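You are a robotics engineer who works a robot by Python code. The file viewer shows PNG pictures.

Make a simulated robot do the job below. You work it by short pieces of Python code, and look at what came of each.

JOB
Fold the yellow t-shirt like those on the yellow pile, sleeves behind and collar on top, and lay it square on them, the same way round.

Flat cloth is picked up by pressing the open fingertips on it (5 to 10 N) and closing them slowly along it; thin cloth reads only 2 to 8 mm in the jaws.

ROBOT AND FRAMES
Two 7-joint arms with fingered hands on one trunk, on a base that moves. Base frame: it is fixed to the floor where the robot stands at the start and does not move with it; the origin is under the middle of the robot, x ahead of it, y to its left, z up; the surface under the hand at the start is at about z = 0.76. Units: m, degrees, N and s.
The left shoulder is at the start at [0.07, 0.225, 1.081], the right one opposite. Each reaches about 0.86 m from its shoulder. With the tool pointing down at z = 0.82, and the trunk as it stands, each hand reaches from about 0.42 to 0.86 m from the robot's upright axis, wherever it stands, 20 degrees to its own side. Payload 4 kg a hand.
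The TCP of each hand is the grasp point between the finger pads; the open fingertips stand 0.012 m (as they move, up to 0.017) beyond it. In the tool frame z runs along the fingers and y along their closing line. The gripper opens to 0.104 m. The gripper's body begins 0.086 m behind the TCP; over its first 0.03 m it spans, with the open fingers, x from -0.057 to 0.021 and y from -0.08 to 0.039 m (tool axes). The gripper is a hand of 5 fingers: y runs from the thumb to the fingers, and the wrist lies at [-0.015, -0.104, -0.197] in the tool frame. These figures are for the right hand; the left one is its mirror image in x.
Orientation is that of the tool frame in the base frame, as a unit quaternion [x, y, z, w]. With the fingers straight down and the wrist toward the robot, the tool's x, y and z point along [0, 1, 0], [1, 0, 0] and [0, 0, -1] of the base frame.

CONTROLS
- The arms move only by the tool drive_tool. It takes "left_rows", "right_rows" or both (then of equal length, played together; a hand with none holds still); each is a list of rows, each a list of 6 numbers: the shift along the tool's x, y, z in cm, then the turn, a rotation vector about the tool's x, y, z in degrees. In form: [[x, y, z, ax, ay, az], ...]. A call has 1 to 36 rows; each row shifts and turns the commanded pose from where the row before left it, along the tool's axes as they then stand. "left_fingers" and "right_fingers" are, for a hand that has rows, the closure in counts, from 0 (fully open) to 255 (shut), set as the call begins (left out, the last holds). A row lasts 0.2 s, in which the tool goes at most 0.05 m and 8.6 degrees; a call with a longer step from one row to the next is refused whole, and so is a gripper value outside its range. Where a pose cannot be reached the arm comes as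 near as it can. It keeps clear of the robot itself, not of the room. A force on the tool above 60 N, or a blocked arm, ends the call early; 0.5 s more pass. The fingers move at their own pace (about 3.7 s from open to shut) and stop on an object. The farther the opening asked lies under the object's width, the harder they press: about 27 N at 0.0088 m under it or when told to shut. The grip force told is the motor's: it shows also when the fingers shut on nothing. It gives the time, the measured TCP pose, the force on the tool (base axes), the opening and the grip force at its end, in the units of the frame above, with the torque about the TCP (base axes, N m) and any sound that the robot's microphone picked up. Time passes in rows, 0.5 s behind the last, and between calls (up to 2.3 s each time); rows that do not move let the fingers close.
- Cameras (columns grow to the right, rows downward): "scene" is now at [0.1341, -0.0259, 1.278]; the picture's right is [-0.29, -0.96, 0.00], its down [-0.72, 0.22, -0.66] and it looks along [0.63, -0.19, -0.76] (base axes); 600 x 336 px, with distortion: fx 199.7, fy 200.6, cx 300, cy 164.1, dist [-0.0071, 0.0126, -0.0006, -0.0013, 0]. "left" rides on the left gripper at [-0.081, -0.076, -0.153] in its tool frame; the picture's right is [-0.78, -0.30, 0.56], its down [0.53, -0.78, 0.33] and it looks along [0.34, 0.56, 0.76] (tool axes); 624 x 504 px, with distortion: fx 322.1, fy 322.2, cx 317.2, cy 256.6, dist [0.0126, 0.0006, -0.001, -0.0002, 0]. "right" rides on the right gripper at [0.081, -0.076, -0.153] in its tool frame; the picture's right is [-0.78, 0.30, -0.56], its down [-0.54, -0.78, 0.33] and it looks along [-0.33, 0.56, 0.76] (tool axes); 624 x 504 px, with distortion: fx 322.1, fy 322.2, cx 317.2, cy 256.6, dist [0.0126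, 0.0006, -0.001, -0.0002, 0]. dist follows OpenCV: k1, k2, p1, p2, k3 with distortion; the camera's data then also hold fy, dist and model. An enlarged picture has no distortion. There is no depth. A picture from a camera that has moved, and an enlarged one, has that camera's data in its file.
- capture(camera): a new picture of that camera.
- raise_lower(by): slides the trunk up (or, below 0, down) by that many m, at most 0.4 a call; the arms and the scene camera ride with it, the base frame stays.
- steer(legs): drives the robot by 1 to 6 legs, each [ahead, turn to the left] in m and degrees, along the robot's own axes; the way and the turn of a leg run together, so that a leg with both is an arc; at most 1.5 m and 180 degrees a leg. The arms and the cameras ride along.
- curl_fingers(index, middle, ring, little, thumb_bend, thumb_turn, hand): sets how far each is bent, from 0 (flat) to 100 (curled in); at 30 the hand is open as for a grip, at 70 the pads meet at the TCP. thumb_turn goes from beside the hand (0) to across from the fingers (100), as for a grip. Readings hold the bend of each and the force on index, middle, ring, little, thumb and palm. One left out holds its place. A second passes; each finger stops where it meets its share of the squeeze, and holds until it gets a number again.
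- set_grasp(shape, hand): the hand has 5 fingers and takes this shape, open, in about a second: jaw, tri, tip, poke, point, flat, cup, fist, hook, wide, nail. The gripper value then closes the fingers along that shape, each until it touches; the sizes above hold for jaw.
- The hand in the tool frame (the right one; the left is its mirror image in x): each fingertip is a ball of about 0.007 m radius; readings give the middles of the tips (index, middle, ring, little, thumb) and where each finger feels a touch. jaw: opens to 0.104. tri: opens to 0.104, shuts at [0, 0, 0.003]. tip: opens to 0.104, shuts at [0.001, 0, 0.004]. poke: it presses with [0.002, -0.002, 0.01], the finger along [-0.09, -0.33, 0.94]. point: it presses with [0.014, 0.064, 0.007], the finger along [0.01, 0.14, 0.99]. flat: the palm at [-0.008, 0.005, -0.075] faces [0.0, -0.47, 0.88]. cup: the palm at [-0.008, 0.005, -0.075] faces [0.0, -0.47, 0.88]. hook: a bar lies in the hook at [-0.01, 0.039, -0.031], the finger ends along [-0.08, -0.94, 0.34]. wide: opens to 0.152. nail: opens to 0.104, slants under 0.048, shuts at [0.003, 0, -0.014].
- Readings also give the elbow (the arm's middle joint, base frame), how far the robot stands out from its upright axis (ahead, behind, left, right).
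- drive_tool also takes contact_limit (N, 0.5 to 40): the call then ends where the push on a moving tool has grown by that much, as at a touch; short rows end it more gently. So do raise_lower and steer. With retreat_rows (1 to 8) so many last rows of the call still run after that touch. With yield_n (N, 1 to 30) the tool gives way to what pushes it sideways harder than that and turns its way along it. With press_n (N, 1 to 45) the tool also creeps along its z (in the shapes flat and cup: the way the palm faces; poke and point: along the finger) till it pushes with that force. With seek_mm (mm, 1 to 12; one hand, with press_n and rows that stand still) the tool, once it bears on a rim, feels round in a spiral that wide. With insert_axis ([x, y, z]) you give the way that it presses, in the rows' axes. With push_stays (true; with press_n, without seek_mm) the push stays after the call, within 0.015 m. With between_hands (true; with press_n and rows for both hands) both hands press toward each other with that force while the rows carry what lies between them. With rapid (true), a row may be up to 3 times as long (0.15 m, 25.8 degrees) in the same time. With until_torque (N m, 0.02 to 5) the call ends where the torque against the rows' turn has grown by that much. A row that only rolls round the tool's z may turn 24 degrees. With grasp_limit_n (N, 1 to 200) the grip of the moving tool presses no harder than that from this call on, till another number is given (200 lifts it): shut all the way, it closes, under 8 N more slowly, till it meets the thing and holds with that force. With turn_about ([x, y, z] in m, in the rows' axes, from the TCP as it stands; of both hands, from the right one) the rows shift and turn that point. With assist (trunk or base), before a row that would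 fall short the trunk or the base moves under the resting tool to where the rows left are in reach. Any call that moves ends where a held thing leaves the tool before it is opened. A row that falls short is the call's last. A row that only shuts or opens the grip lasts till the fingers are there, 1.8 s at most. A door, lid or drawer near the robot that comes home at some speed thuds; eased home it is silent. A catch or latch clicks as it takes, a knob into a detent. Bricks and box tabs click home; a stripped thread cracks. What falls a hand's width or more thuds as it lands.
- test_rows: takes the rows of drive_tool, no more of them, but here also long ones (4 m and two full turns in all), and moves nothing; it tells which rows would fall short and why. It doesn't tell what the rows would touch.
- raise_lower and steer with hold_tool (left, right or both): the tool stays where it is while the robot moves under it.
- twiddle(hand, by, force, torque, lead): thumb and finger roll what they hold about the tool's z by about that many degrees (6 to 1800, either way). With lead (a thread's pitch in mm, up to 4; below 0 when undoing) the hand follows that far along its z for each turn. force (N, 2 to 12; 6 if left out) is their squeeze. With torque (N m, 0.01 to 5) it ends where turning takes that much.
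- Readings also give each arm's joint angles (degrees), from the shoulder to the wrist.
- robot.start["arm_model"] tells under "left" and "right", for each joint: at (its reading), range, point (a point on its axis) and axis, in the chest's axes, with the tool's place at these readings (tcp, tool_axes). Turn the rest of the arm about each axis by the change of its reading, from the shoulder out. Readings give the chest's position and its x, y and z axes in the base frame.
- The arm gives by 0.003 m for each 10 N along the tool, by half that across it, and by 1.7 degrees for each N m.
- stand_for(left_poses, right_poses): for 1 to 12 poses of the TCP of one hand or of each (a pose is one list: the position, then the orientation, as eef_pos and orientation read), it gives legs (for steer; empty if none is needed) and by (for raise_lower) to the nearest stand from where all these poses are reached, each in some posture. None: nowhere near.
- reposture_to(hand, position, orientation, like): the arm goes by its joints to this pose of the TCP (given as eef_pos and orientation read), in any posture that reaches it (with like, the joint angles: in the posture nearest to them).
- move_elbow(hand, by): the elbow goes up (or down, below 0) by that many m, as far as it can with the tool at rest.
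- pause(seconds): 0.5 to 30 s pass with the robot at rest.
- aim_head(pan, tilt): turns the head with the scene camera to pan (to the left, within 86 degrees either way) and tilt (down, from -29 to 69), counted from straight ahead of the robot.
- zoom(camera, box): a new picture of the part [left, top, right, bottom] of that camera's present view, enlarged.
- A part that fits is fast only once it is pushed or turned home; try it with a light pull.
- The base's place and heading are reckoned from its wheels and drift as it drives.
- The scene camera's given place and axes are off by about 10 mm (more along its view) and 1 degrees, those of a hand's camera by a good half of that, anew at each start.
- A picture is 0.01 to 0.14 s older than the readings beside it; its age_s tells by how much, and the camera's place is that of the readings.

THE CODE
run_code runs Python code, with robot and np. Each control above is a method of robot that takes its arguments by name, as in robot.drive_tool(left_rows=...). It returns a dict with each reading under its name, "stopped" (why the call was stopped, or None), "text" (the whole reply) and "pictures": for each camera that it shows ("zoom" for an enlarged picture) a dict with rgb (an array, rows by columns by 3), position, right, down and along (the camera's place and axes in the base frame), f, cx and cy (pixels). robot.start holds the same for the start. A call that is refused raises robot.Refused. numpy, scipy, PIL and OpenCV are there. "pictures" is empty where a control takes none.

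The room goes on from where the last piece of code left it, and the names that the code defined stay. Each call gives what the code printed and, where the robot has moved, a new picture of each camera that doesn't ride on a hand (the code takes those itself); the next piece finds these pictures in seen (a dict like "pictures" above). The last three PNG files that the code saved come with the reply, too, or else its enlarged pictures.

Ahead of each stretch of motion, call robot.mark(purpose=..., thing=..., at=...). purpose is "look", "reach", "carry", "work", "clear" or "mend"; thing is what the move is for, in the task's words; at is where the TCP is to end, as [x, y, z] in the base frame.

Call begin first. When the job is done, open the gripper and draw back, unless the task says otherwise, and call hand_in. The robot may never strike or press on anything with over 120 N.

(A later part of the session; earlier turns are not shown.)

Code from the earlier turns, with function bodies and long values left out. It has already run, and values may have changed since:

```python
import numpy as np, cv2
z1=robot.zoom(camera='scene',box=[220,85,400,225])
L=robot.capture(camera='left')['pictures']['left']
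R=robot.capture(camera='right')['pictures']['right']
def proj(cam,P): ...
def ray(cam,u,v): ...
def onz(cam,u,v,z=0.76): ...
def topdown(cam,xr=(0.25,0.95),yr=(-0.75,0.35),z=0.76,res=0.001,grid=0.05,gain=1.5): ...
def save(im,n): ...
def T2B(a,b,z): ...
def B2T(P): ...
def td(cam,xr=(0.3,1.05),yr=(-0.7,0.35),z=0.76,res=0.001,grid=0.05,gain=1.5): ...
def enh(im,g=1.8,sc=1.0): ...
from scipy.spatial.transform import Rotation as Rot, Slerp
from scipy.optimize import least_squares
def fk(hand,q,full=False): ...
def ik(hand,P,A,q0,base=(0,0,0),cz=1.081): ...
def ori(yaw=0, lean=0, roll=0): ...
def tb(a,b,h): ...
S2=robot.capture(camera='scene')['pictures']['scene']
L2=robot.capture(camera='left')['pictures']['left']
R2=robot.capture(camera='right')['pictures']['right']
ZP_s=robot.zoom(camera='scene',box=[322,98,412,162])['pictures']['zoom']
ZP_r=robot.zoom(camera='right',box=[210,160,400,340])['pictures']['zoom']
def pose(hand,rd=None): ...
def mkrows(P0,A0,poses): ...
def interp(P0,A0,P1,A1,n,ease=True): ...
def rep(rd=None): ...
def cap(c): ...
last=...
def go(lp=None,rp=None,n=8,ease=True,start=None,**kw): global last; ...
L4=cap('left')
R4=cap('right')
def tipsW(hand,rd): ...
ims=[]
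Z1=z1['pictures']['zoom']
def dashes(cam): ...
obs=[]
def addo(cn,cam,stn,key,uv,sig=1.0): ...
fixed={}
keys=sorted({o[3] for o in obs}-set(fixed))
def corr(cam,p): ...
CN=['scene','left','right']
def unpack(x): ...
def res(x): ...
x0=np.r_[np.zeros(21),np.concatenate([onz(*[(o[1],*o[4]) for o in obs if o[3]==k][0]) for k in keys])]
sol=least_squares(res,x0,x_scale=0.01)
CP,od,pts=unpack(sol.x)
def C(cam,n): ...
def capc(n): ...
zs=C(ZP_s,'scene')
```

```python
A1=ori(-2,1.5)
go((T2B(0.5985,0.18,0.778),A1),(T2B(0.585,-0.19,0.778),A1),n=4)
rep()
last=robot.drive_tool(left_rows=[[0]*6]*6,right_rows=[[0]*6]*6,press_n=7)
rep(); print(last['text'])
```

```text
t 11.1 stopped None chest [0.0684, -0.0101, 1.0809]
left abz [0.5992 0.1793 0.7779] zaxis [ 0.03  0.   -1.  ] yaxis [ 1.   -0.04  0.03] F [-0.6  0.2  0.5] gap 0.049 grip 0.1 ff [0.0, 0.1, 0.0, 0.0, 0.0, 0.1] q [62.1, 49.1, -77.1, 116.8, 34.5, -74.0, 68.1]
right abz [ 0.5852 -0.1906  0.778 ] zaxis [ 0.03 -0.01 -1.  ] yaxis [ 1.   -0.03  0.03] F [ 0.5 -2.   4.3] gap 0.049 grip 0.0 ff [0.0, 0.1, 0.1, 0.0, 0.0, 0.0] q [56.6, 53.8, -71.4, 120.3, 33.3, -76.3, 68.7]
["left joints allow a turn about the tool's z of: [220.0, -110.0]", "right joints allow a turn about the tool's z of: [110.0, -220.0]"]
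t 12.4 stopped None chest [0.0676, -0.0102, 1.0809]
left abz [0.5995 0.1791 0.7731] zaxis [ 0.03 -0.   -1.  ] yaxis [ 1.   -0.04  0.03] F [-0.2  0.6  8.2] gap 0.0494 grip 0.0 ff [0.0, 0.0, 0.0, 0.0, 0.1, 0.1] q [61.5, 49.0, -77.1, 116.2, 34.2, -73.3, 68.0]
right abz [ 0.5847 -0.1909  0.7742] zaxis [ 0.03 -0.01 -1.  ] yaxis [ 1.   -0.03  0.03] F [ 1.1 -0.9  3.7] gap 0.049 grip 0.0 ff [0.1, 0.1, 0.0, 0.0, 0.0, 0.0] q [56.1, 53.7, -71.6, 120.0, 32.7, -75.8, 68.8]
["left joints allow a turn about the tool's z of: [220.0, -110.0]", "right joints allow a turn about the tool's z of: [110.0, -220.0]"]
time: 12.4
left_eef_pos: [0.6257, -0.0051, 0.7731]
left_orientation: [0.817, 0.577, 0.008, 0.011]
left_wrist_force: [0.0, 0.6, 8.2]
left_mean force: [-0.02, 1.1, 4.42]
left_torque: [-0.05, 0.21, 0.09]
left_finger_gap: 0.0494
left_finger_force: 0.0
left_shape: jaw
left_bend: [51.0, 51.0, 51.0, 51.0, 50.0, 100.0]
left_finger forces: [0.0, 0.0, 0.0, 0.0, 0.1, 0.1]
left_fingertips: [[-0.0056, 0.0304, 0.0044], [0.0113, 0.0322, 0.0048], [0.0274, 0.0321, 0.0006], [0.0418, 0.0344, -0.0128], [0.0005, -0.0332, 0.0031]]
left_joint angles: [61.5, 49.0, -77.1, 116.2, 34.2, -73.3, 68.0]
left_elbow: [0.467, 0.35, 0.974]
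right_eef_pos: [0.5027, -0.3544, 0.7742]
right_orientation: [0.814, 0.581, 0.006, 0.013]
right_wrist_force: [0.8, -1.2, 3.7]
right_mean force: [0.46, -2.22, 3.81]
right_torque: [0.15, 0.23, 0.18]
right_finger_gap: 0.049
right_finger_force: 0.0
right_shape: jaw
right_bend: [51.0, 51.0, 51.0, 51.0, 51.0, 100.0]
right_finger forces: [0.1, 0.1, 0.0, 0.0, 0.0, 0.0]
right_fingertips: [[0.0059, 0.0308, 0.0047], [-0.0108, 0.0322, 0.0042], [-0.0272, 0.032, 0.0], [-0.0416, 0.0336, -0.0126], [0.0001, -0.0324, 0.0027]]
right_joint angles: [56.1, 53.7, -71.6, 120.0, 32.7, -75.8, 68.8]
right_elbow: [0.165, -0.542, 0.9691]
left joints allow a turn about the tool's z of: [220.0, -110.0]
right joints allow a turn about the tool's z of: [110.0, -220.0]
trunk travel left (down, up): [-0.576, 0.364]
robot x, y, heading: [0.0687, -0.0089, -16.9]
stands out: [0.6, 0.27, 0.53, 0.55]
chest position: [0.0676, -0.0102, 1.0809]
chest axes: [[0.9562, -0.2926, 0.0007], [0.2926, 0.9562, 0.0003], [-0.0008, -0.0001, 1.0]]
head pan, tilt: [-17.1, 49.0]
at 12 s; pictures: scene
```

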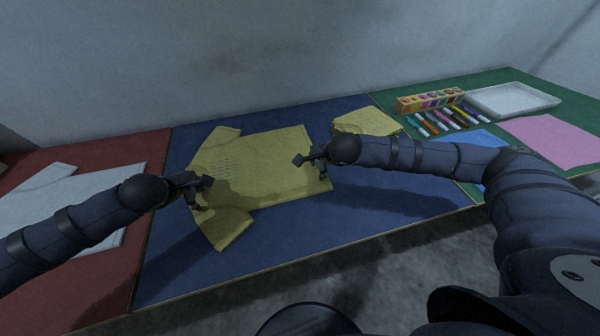

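```python
last=robot.drive_tool(right_rows=[[0]*6]*5,press_n=9)
rep(); print(last['right_fingertips'],last['left_fingertips'],last.get('right_mean force'))
def hz(box_l=[240,230,420,420],box_r=[215,230,395,420],g=(2.6,1.8),name='h.png'):
    a=robot.zoom(camera='left',box=box_l)['pictures']['zoom']['rgb']; b=robot.zoom(camera='right',box=box_r)['pictures']['zoom']['rgb']
    save(np.hstack([enh(a,g[0]),enh(b,g[1])]),name)
hz()
```

```text
t 13.7 stopped None chest [0.0669, -0.0095, 1.081]
left abz [0.5984 0.1793 0.7739] zaxis [ 0.03 -0.   -1.  ] yaxis [ 1.   -0.04  0.03] F [1.4 1.  7.7] gap 0.048 grip 0.0 ff [0.1, 0.0, 0.0, 0.0, 0.0, 0.0] q [61.5, 49.0, -77.1, 116.3, 34.1, -73.4, 68.1]
right abz [ 0.5858 -0.19    0.7732] zaxis [ 0.02 -0.   -1.  ] yaxis [ 1.   -0.03  0.02] F [-0.2 -0.9  9.9] gap 0.0496 grip 0.1 ff [0.1, 0.0, 0.0, 0.1, 0.1, 0.0] q [56.1, 53.4, -71.6, 119.4, 33.0, -75.6, 68.5]
["right joints allow a turn about the tool's z of: [110.0, -220.0]"]
[[0.0059, 0.0308, 0.0047], [-0.0108, 0.0322, 0.0042], [-0.0272, 0.032, 0.0], [-0.0416, 0.0336, -0.0126], [-0.0012, -0.0338, 0.0031]] [[-0.0056, 0.0304, 0.0044], [0.0113, 0.0322, 0.0048], [0.0274, 0.0321, 0.0006], [0.0418, 0.0344, -0.0128], [0.0003, -0.0319, 0.0028]] [0.32, -1.51, 6.47]
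at 14 s; pictures: scene, h.png
```

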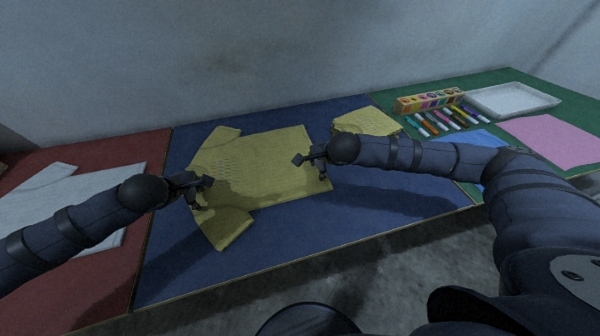

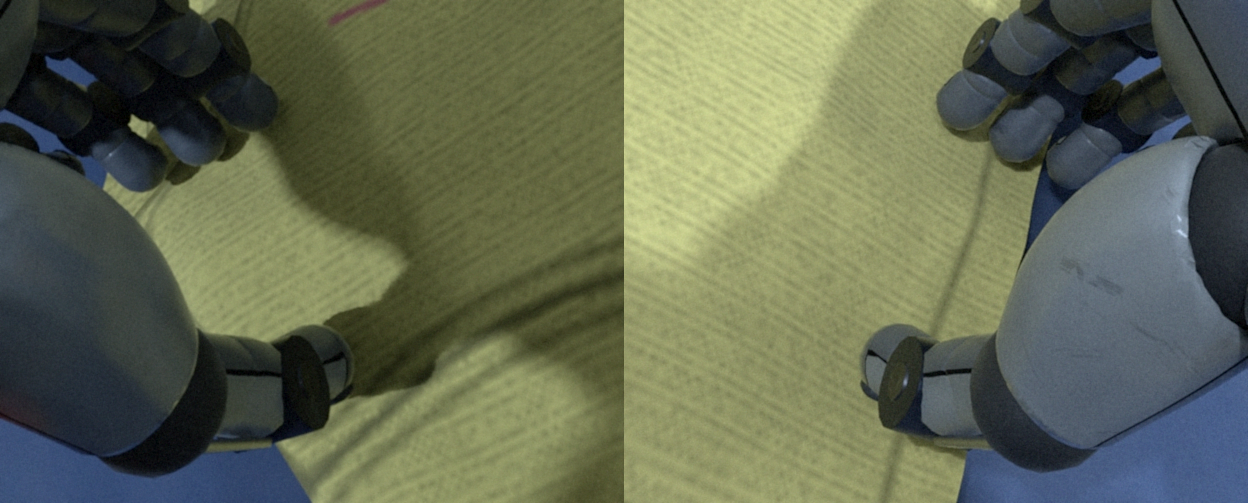

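```python
def turnrow(h,A1_,n=1):
    P,A=pose(h); rv=np.degrees(Rot.from_matrix(A.T@A1_).as_rotvec())/n
    return [[0,0,0,*map(float,rv)]]*n
A2=ori(-2,-0.7)
last=robot.drive_tool(left_rows=turnrow('left',A2,2)+[[0]*6]*3,right_rows=turnrow('right',A2,2)+[[0]*6]*3,press_n=8)
rep()
for h in ('left','right'): print(h,B2T(np.array(last[h+'_torque'])).round(2),last[h+'_fingertips'])
hz()
```

```text
t 15.2 stopped None chest [0.067, -0.0098, 1.0809]
left abz [0.5997 0.1789 0.7723] zaxis [-0.  0. -1.] yaxis [ 1.   -0.03 -0.  ] F [0.6 0.6 7.5] gap 0.0494 grip 0.0 ff [0.1, 0.0, 0.0, 0.0, 0.0, 0.0] q [62.0, 48.2, -76.9, 114.9, 36.2, -74.3, 67.3]
right abz [ 0.5856 -0.1901  0.773 ] zaxis [-0.01 -0.   -1.  ] yaxis [ 1.   -0.04 -0.01] F [-1.1 -1.1  8. ] gap 0.049 grip 0.0 ff [0.0, 0.0, 0.0, 0.0, 0.0, 0.0] q [56.5, 53.0, -71.1, 118.5, 35.3, -76.2, 67.7]
["left joints allow a turn about the tool's z of: [220.0, -110.0]", "right joints allow a turn about the tool's z of: [110.0, -220.0]"]
left [-0.12 -0.25  0.12] [[-0.0056, 0.0304, 0.0044], [0.0105, 0.0314, 0.0036], [0.0274, 0.0321, 0.0006], [0.0418, 0.0344, -0.0128], [-0.0013, -0.0328, 0.0017]]
right [-0.14 -0.11  0.01] [[0.0059, 0.0308, 0.0047], [-0.0108, 0.0322, 0.0042], [-0.0272, 0.032, 0.0], [-0.0416, 0.0336, -0.0126], [-0.0002, -0.0315, 0.0033]]
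at 15 s; pictures: scene, h.png
```

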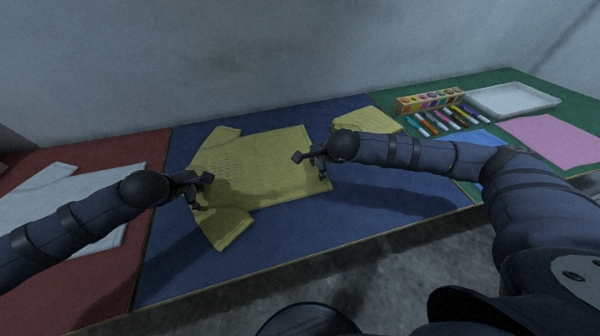

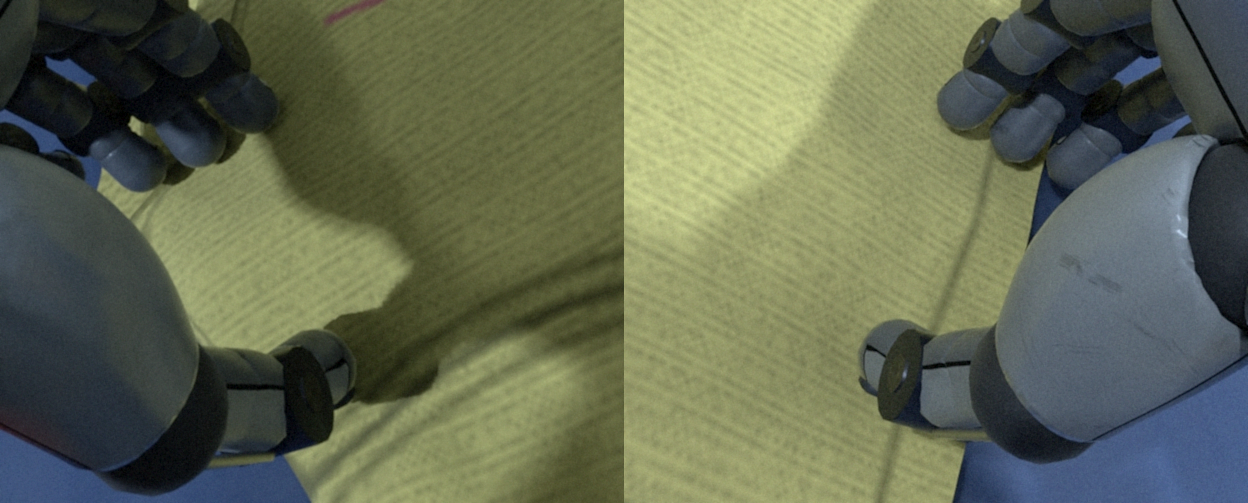

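```python
robot.mark(purpose='work',thing='yellow t-shirt, fold near side behind',at=list(T2B(0.56,0.18,0.78)))
last=robot.drive_tool(left_rows=[[0]*6]*10,right_rows=[[0]*6]*10,press_n=7,left_fingers=255,right_fingers=255)
rep()
for h in ('left','right'): print(h,B2T(np.array(last[h+'_torque'])).round(2),last[h+'_fingertips'])
hz([200,180,480,460],[155,180,435,460])
ZS=robot.zoom(camera='scene',box=[170,110,350,260])['pictures']['zoom']; save(enh(ZS['rgb'],1.8,2),'s.png')
```

```text
t 20.2 stopped None chest [0.0675, -0.0098, 1.0809]
left abz [0.5991 0.1791 0.7733] zaxis [-0.01  0.   -1.  ] yaxis [ 1.   -0.03 -0.01] F [-0.9 -1.1  6.3] gap 0.0 grip 26.8 ff [0.1, 0.0, 0.0, 0.1, 0.0, 0.0] q [62.1, 48.2, -76.7, 115.0, 36.8, -74.5, 67.0]
right abz [ 0.5854 -0.1898  0.7735] zaxis [-0.01  0.   -1.  ] yaxis [ 1.   -0.04 -0.01] F [-1.5 -0.2  7.3] gap 0.0 grip 27.8 ff [0.1, 0.1, 0.0, 0.0, 0.0, 0.0] q [56.5, 53.1, -71.0, 118.6, 35.5, -76.3, 67.7]
["left joints allow a turn about the tool's z of: [220.0, -110.0]", "right joints allow a turn about the tool's z of: [110.0, -220.0]"]
left [-0.17 -0.21 -0.02] [[-0.0054, 0.0062, 0.005], [0.0114, 0.0044, 0.0035], [0.0269, 0.0, 0.0006], [0.0424, 0.002, -0.0121], [-0.0006, -0.0091, 0.004]]
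right [ 0.09 -0.07  0.01] [[0.007, 0.0051, 0.0044], [-0.013, 0.0021, 0.0038], [-0.0271, 0.0, 0.0012], [-0.0432, 0.0015, -0.012], [0.0001, -0.0085, 0.0047]]
at 22 s; pictures: scene, h.png, s.png
```

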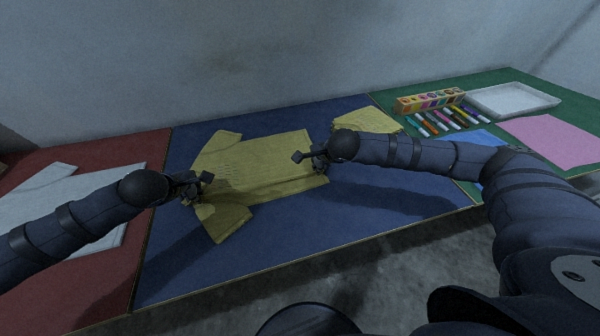

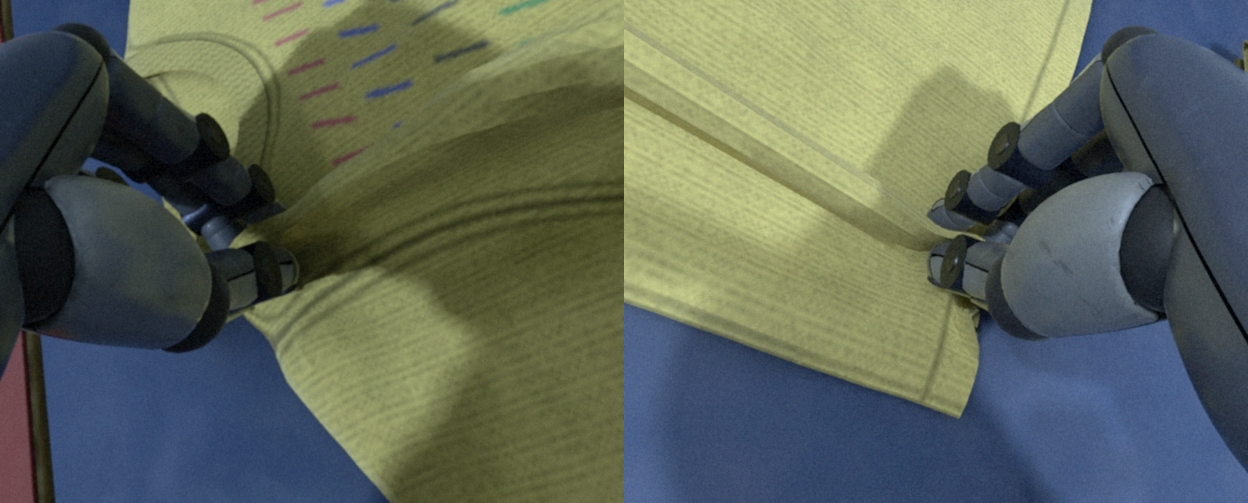

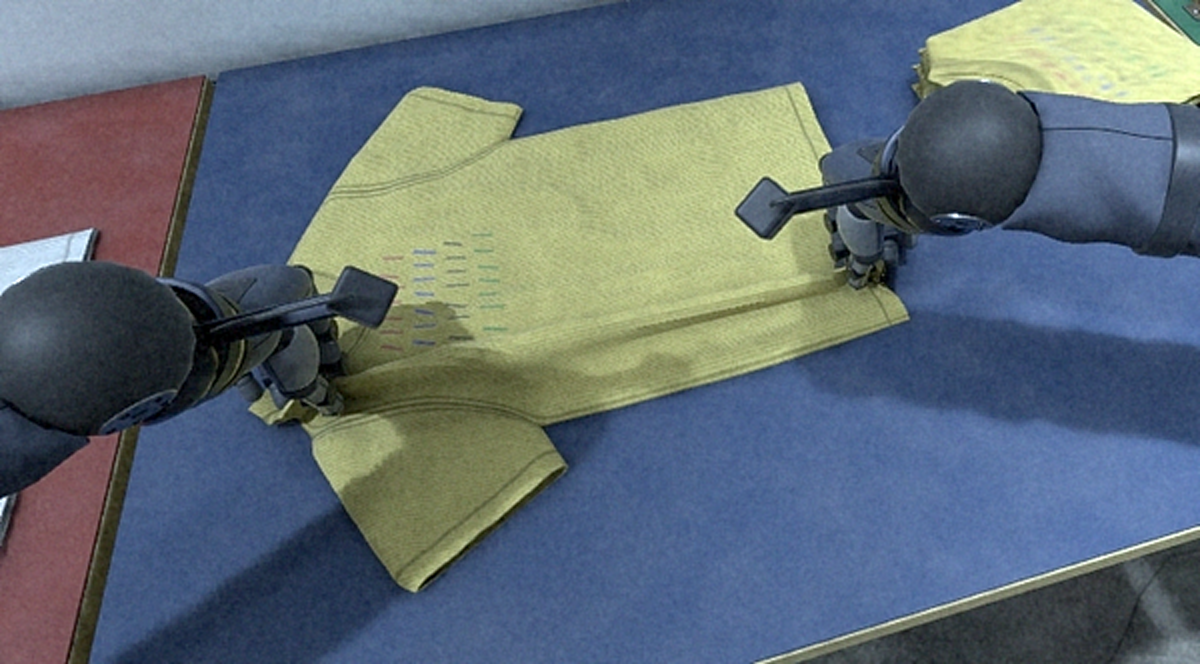

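```python
go((T2B(0.615,0.181,0.835),ori(-2,3)),(T2B(0.601,-0.192,0.835),ori(-2,3)),n=6)
rep()
def look(box=[160,80,370,260],g=1.8):
    global LL,RR,SS,ZS
    LL=capc('left');RR=capc('right');SS=capc('scene')
    save(np.hstack([enh(LL['rgb'],2.4),enh(RR['rgb'],1.7)]),'h.png')
    ZS=C(robot.zoom(camera='scene',box=box)['pictures']['zoom'],'scene'); save(enh(ZS['rgb'],g,2),'s.png')
look()
```

```text
t 25.9 stopped None chest [0.0686, -0.0102, 1.0809]
left abz [0.6158 0.1812 0.8314] zaxis [ 0.04 -0.   -1.  ] yaxis [ 1.   -0.03  0.04] F [ 0.6  0.2 -0.2] gap 0.0 grip 26.4 ff [0.0, 0.0, 0.1, 0.0, 0.0, 0.1] q [66.8, 48.6, -72.5, 116.4, 41.2, -78.1, 64.6]
right abz [ 0.6016 -0.1921  0.8313] zaxis [ 0.05 -0.   -1.  ] yaxis [ 1.   -0.03  0.05] F [0.5 0.5 1. ] gap 0.0 grip 27.2 ff [0.1, 0.0, 0.0, 0.1, 0.0, 0.0] q [61.5, 53.2, -67.1, 120.4, 39.2, -80.6, 65.3]
["left joints allow a turn about the tool's z of: [220.0, -110.0]", "right joints allow a turn about the tool's z of: [110.0, -220.0]"]
at 26 s; pictures: scene, h.png, s.png
```

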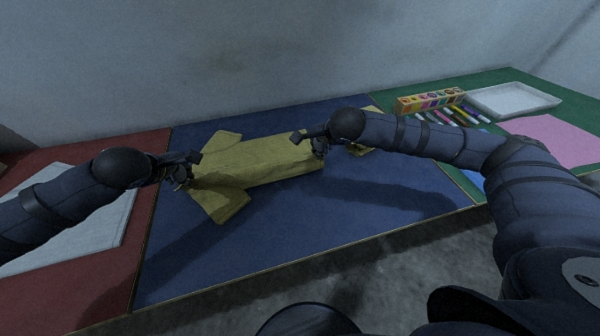

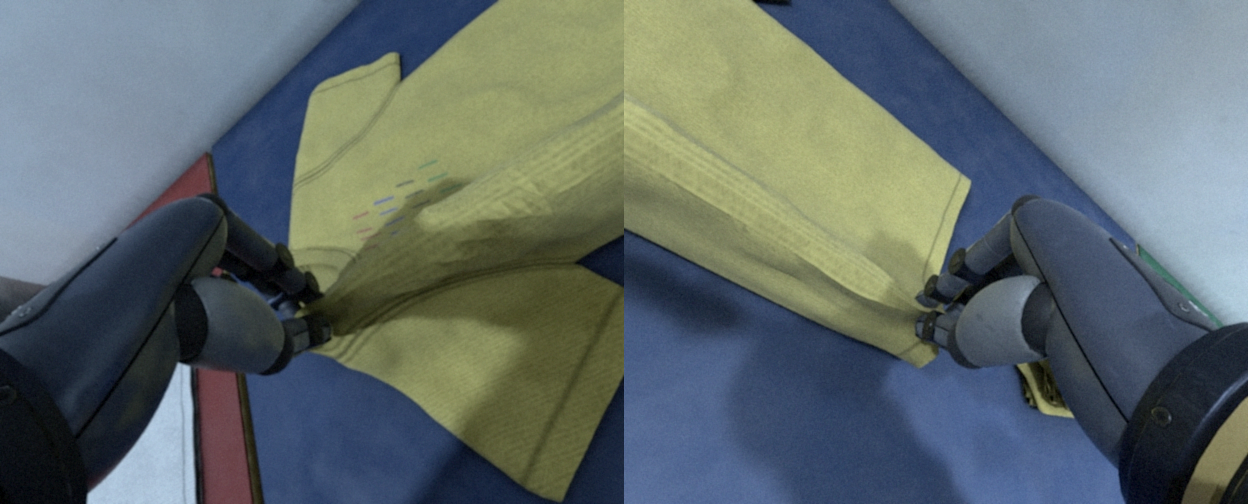

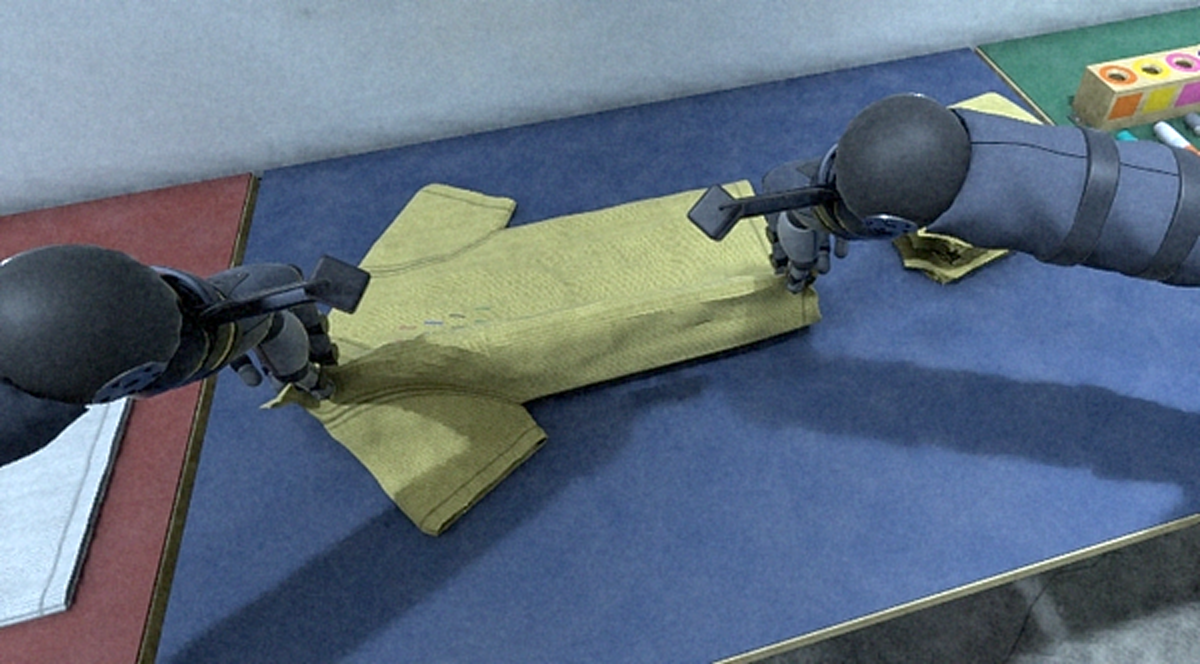

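```python
print('far hem',B2T(onz(RR,970-624,181,0.761)).round(3),'far armpit',B2T(onz(LL,400,81,0.761)).round(3),'sleeve tip',B2T(onz(LL,563,501,0.761)).round(3))
go((T2B(0.69,0.178,0.94),ori(-2,10)),(T2B(0.676,-0.195,0.94),ori(-2,10)),n=10)
rep(); look([160,60,370,240])
```

```text
far hem [ 0.813 -0.225  0.761] far armpit [0.823 0.04  0.761] sleeve tip [0.498 0.124 0.761]
t 28.4 stopped None chest [0.0685, -0.0104, 1.0804]
left abz [0.6889 0.1773 0.9406] zaxis [ 0.18 -0.   -0.98] yaxis [ 0.98 -0.04  0.18] F [-0.3 -0.6 -0.2] gap 0.0 grip 26.9 ff [0.0, 0.1, 0.1, 0.0, 0.1, 0.0] q [78.1, 43.1, -68.1, 106.1, 45.6, -79.3, 56.7]
right abz [ 0.6758 -0.1951  0.9403] zaxis [ 0.17 -0.01 -0.98] yaxis [ 0.98 -0.03  0.17] F [-0.2 -0.6  1. ] gap 0.0 grip 26.8 ff [0.1, 0.0, 0.0, 0.0, 0.0, 0.0] q [73.6, 47.8, -62.4, 109.8, 44.4, -82.5, 56.5]
["left joints allow a turn about the tool's z of: [190.0, -140.0]", "right joints allow a turn about the tool's z of: [130.0, -200.0]"]
at 29 s; pictures: scene, h.png, s.png
```

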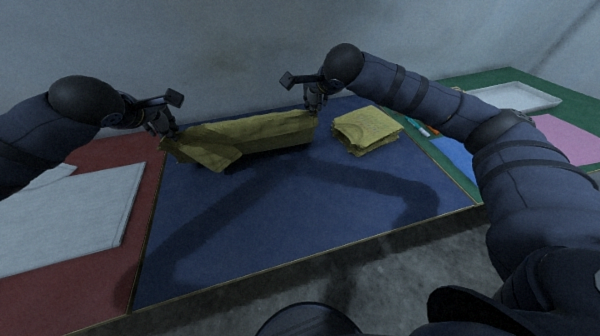

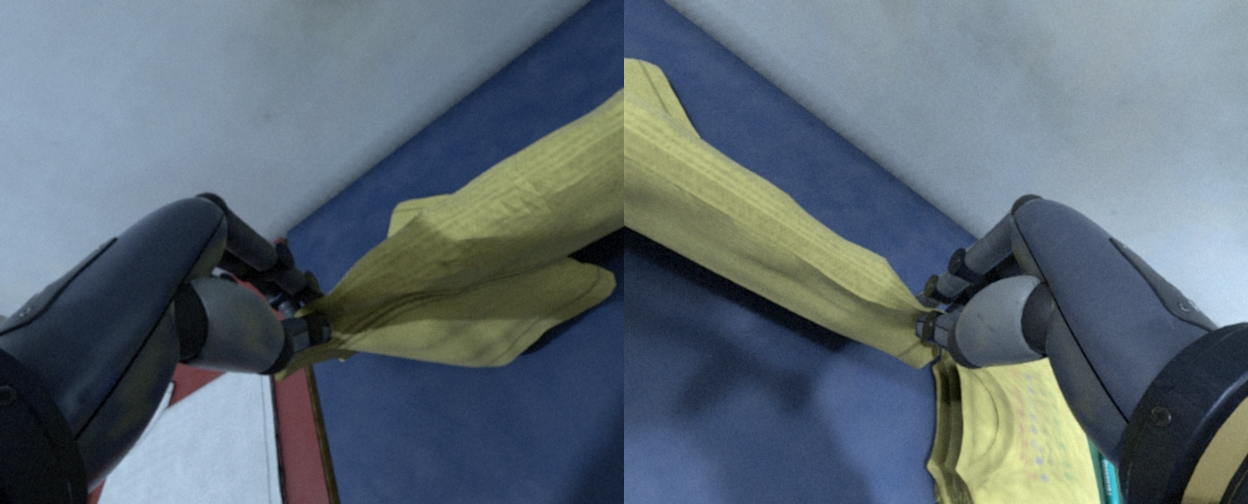

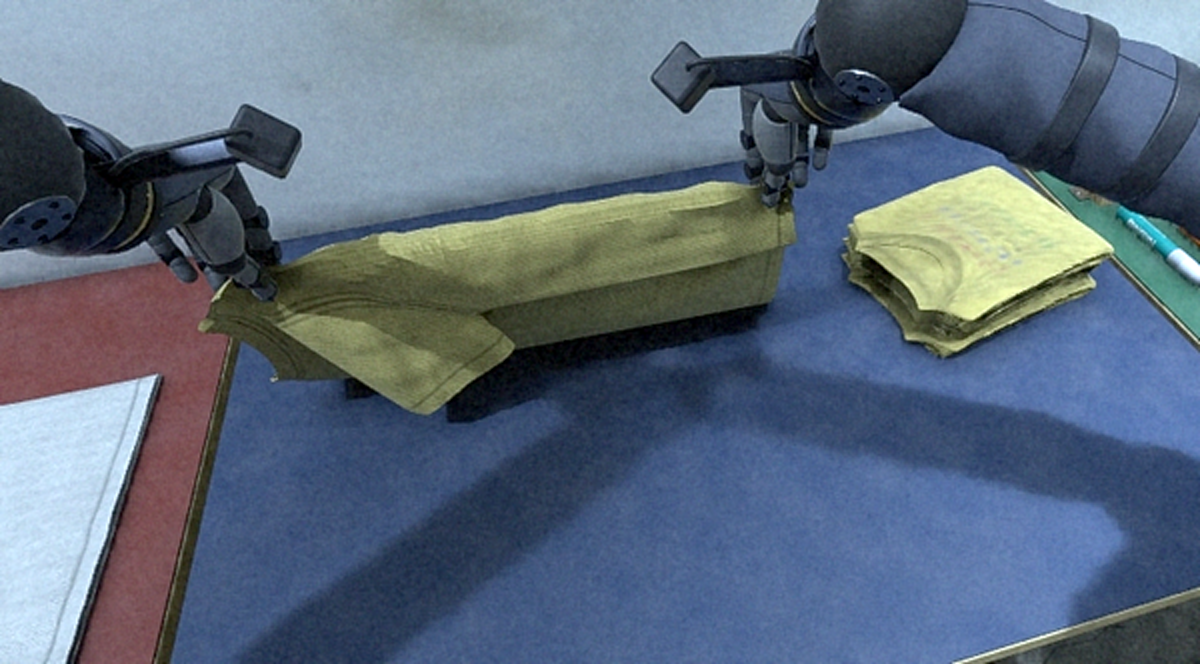

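```python
def tri(*o):
    A=np.zeros((3,3));b=np.zeros(3);rs=[]
    for cam,u,v in o:
        d=ray(cam,u,v);M=np.eye(3)-np.outer(d,d);A+=M;b+=M@cam['position'];rs.append((M,cam['position']))
    P=np.linalg.solve(A,b)
    return B2T(P).round(3),round(max(np.linalg.norm(M@(P-p)) for M,p in rs),4)
print('tip',tri((ZS,425/2,413/2),(LL,505,366)))
print('low corner',tri((ZS,514/2,348/2),(LL,615,285)))
print('armpit',tri((ZS,482/2,313/2),(LL,568,257)))
print('hem corner',tri((ZS,795/2,243/2),(RR,298,368)))
print('body contact', B2T(onz(ZS,770/2,303/2,0.775)).round(3),B2T(onz(ZS,520/2,349/2,0.775)).round(3))
print('far sleeve',B2T(onz(RR,657-624,64,0.762)).round(3))
z=robot.zoom(camera='scene',box=[155,110,255,180])['pictures']['zoom']; save(enh(z['rgb'],2,2),'a.png')
z=robot.zoom(camera='scene',box=[270,95,340,155])['pictures']['zoom']; save(enh(z['rgb'],2,2),'b.png')
```

```text
tip (array([0.66 , 0.113, 0.796]), np.float64(0.0024))
low corner (array([0.663, 0.031, 0.841]), np.float64(0.0019))
armpit (array([0.674, 0.046, 0.876]), np.float64(0.001))
hem corner (array([ 0.664, -0.219,  0.889]), np.float64(0.0042))
body contact [ 0.714 -0.214  0.775] [0.731 0.031 0.775]
far sleeve [0.908 0.109 0.762]
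at 29 s; pictures: a.png, b.png
```

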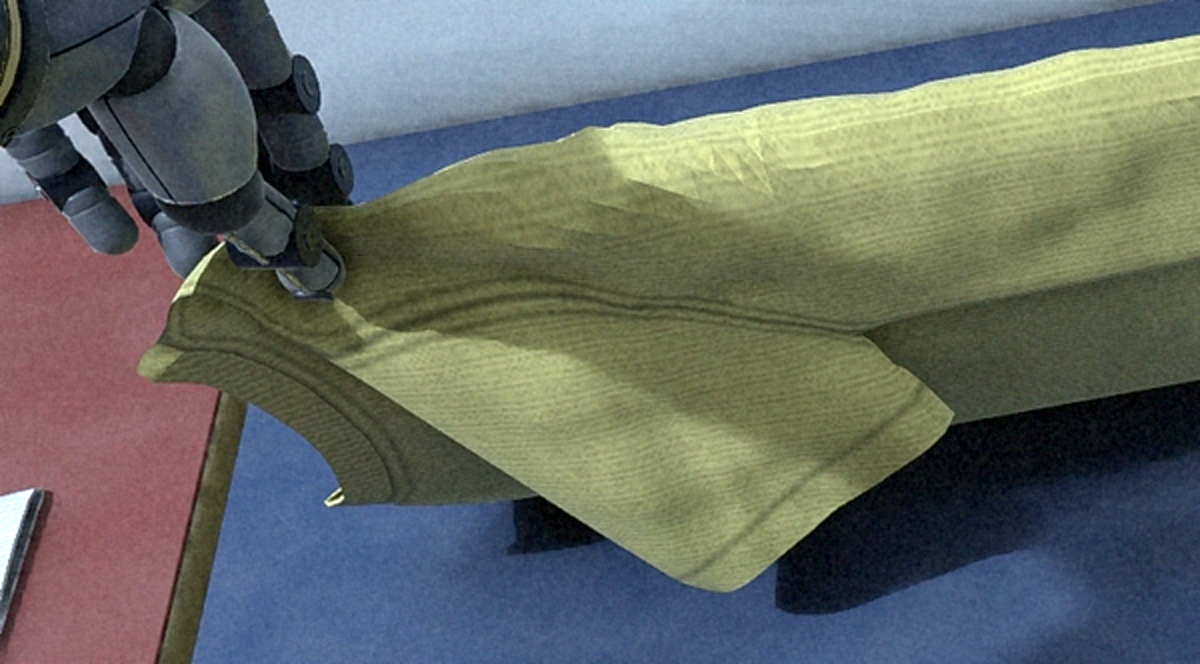

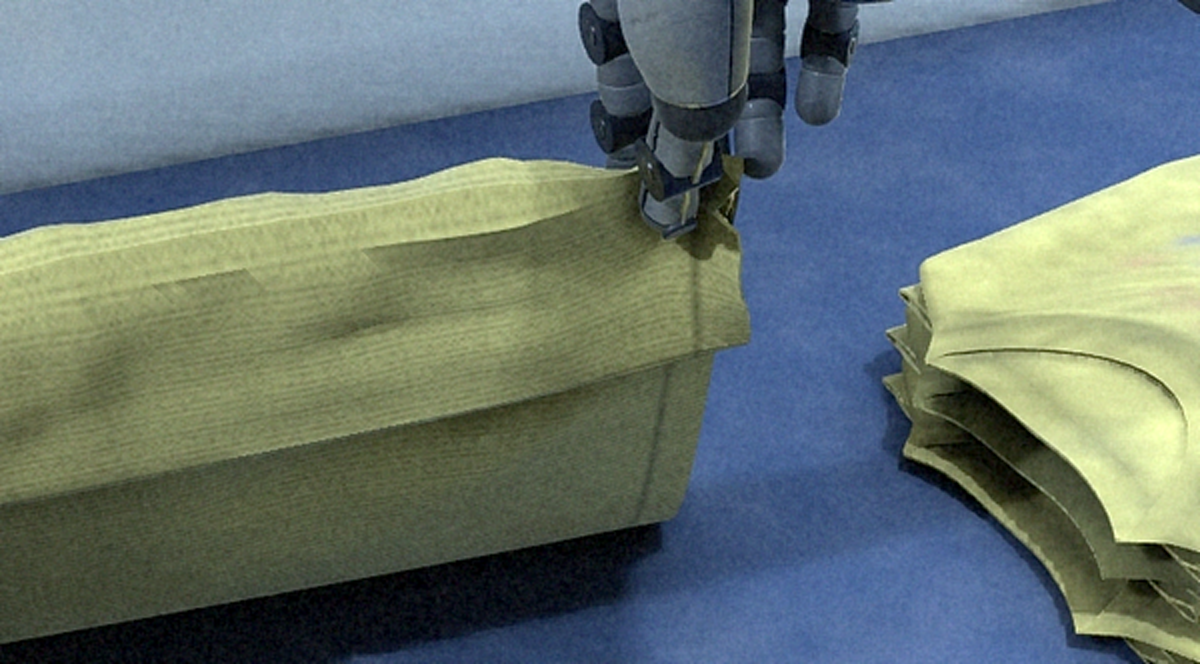

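```python
from scipy.interpolate import PchipInterpolator
def path(keys,ns):
    # keys: list of (a,b,z,yaw,lean); ns: rows per segment
    t=np.r_[0,np.cumsum(ns)]; f=PchipInterpolator(t,np.array(keys,float))
    return [(T2B(*f(i)[:3]),ori(*f(i)[3:])) for i in range(1,int(t[-1])+1)]
kl=[(0.689,0.1775,0.9405,-2,10),(0.708,0.1775,0.912,-2,14),(0.70,0.1775,0.895,-2,17),(0.655,0.1775,0.877,-2,22),(0.625,0.1775,0.858,-2,25)]
kr=[(a-0.0135,-0.1955,z,y,l) for a,b,z,y,l in kl]
ns=[3,2,4,3]
print(robot.test_rows(left_rows=mkrows(*pose('left'),path(kl+[(0.53,0.1775,0.782,-2,32)],ns+[6])),right_rows=mkrows(*pose('right'),path(kr+[(0.5165,-0.1955,0.782,-2,32)],ns+[6])))['text'])
go(path(kl,ns),path(kr,ns)); rep(); look([160,80,370,260])
```

```text
every row is in reach
left fingertips at the last pose, as now bent (base frame): [[0.565, 0.006, 0.781], [0.569, 0.023, 0.781], [0.568, 0.04, 0.781], [0.568, 0.055, 0.793], [0.554, 0.016, 0.774]]
right fingertips at the last pose, as now bent (base frame): [[0.445, -0.334, 0.78], [0.436, -0.352, 0.779], [0.428, -0.364, 0.781], [0.417, -0.377, 0.792], [0.431, -0.336, 0.775]]
t 31.9 stopped None chest [0.0685, -0.0102, 1.0808]
left abz [0.6254 0.1778 0.8571] zaxis [ 0.42 -0.02 -0.91] yaxis [ 0.91 -0.03  0.42] F [-1.4 -1.4  0.2] gap 0.0 grip 27.0 ff [0.1, 0.0, 0.1, 0.1, 0.0, 0.0] q [59.5, 52.4, -73.3, 126.5, 11.6, -73.2, 76.0]
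right abz [ 0.6117 -0.1954  0.8581] zaxis [ 0.42 -0.01 -0.91] yaxis [ 0.9  -0.04  0.42] F [-0.4 -0.7  2. ] gap 0.0 grip 27.6 ff [0.1, 0.0, 0.0, 0.1, 0.0, 0.0] q [54.2, 57.8, -68.2, 130.0, 10.5, -74.7, 76.5]
["left joints allow a turn about the tool's z of: [250.0, -50.0]", "right joints allow a turn about the tool's z of: [50.0, -260.0]"]
at 32 s; pictures: scene, h.png, s.png
```

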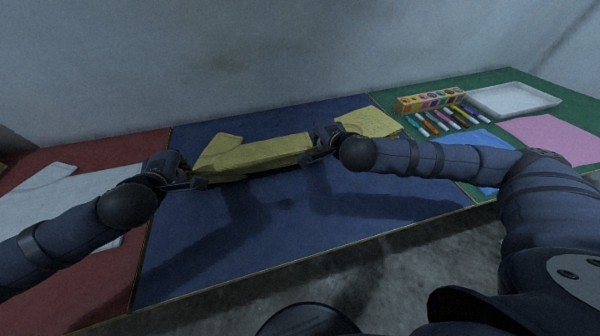

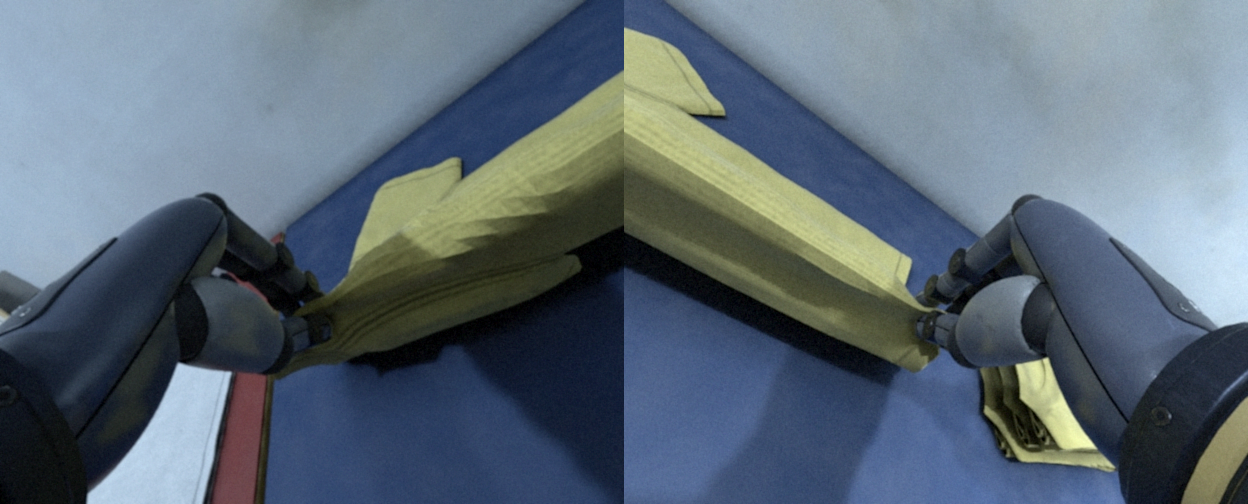

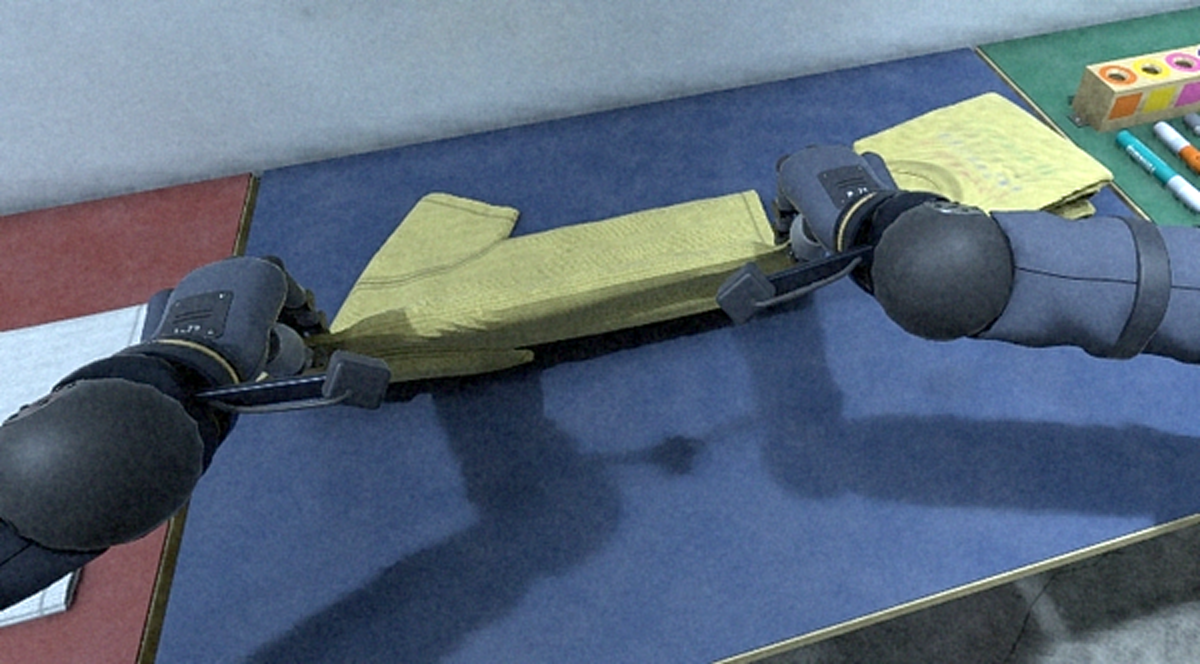

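```python
kl=[(0.625,0.1775,0.858,-2,25),(0.596,0.1775,0.814,-2,28),(0.562,0.1775,0.797,-2,31),(0.532,0.1775,0.784,-2,32)]
kr=[(a-0.0135,-0.1955,z,y,l) for a,b,z,y,l in kl]
ns=[4,3,4]
go(path(kl,ns),path(kr,ns)); rep(); look([160,100,370,280])
```

```text
t 34.8 stopped None chest [0.0685, -0.0102, 1.0804]
left abz [0.5316 0.1773 0.7846] zaxis [ 0.53 -0.01 -0.85] yaxis [ 0.85 -0.03  0.53] F [-0.5  0.3 -0.1] gap 0.0 grip 27.0 ff [0.0, 0.0, 0.0, 0.1, 0.0, 0.1] q [41.9, 56.5, -83.8, 136.5, -22.5, -77.3, 89.6]
right abz [ 0.5182 -0.1957  0.7837] zaxis [ 0.53 -0.02 -0.85] yaxis [ 0.85 -0.03  0.53] F [-0.1 -0.3  2.3] gap 0.0 grip 27.5 ff [0.0, 0.0, 0.0, 0.0, 0.0, 0.1] q [34.3, 62.8, -78.0, 139.0, -24.9, -76.5, 91.6]
["left joints allow a turn about the tool's z of: [90.0, -90.0]", "right joints allow a turn about the tool's z of: [100.0, -70.0]"]
at 35 s; pictures: scene, h.png, s.png
```

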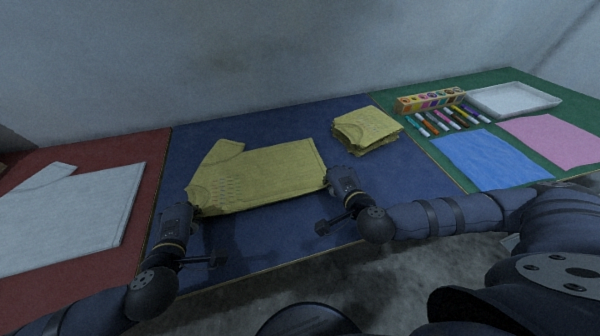

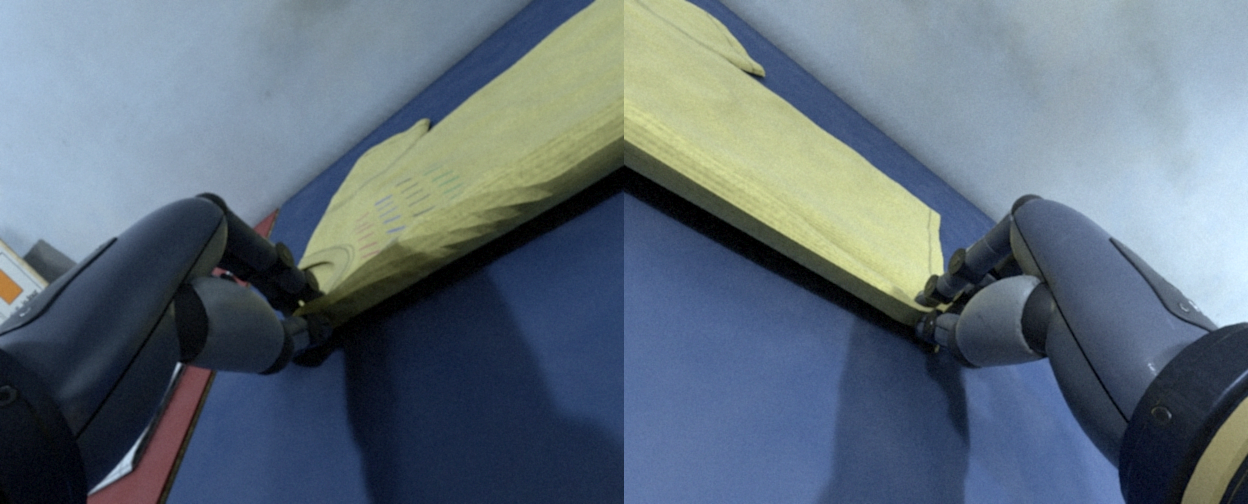

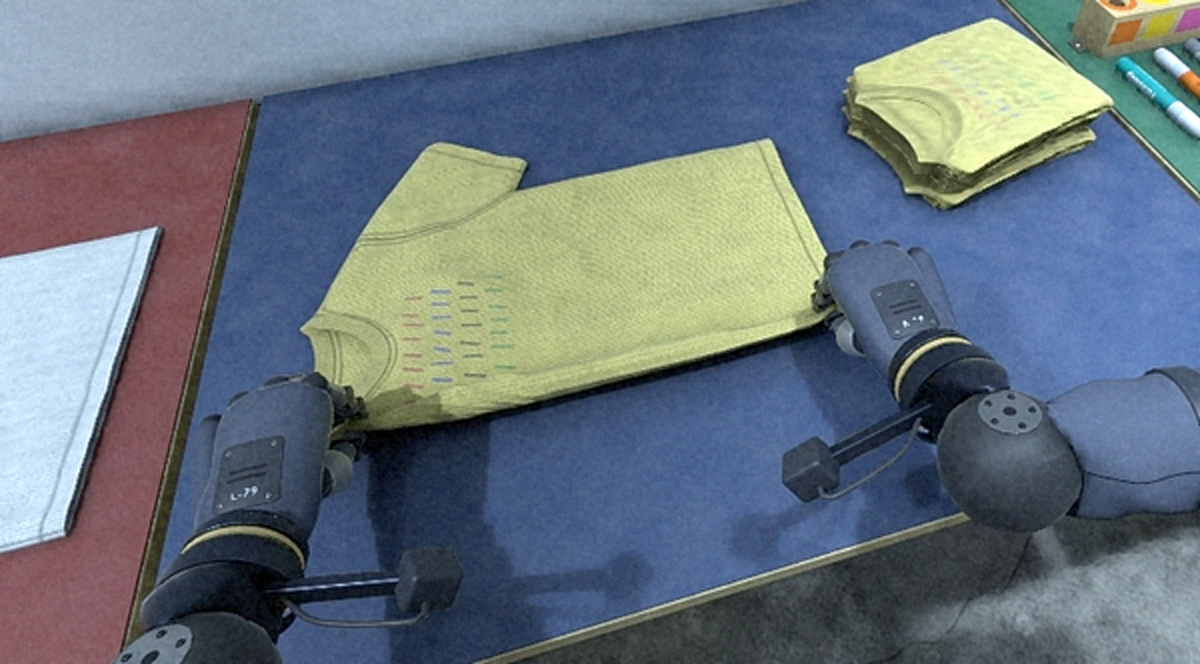

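```python
robot.mark(purpose='clear',thing='yellow t-shirt',at=list(T2B(0.52,0.18,0.83)))
kl=[(0.5316,0.1775,0.7846,-2,32),(0.531,0.1775,0.787,-2,31),(0.526,0.179,0.80,-2,28),(0.525,0.18,0.83,-2,22)]
kr=[(a-0.0135,-0.018-b,z,y,l) for a,b,z,y,l in kl]
go(path(kl,[4,3,3]),path(kr,[4,3,3]),left_fingers=165,right_fingers=165); rep(); look([160,100,370,280])
save(td(ZS,xr=(0.42,0.92),yr=(-0.3,0.3),z=0.765,res=0.0006),'td.png')
```

```text
t 37.2 stopped None chest [0.0683, -0.0102, 1.0819]
left abz [0.5252 0.1799 0.8181] zaxis [ 0.41 -0.02 -0.91] yaxis [ 0.91 -0.03  0.41] F [-1.1 -0.4  0.7] gap 0.0374 grip 0.1 ff [0.0, 0.1, 0.0, 0.0, 0.0, 0.0] q [48.3, 58.0, -78.2, 141.6, -2.5, -80.7, 83.4]
right abz [ 0.5131 -0.1976  0.8119] zaxis [ 0.43 -0.02 -0.9 ] yaxis [ 0.9  -0.03  0.43] F [-0.7 -1.8  0.4] gap 0.0378 grip 0.0 ff [0.0, 0.0, 0.0, 0.0, 0.0, 0.1] q [41.1, 64.2, -74.9, 143.7, -7.8, -80.1, 85.9]
['right hand out of reach, approached as far as the arm can: row 9 (row 9: joint 4 at its end (1 is at the shoulder); short by 0.006 m and 1.0 degrees)', "left joints allow a turn about the tool's z of: [300.0, -40.0]", "right joints allow a turn about the tool's z of: [40.0, -300.0]"]
at 37 s; pictures: scene, h.png, s.png, td.png
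```

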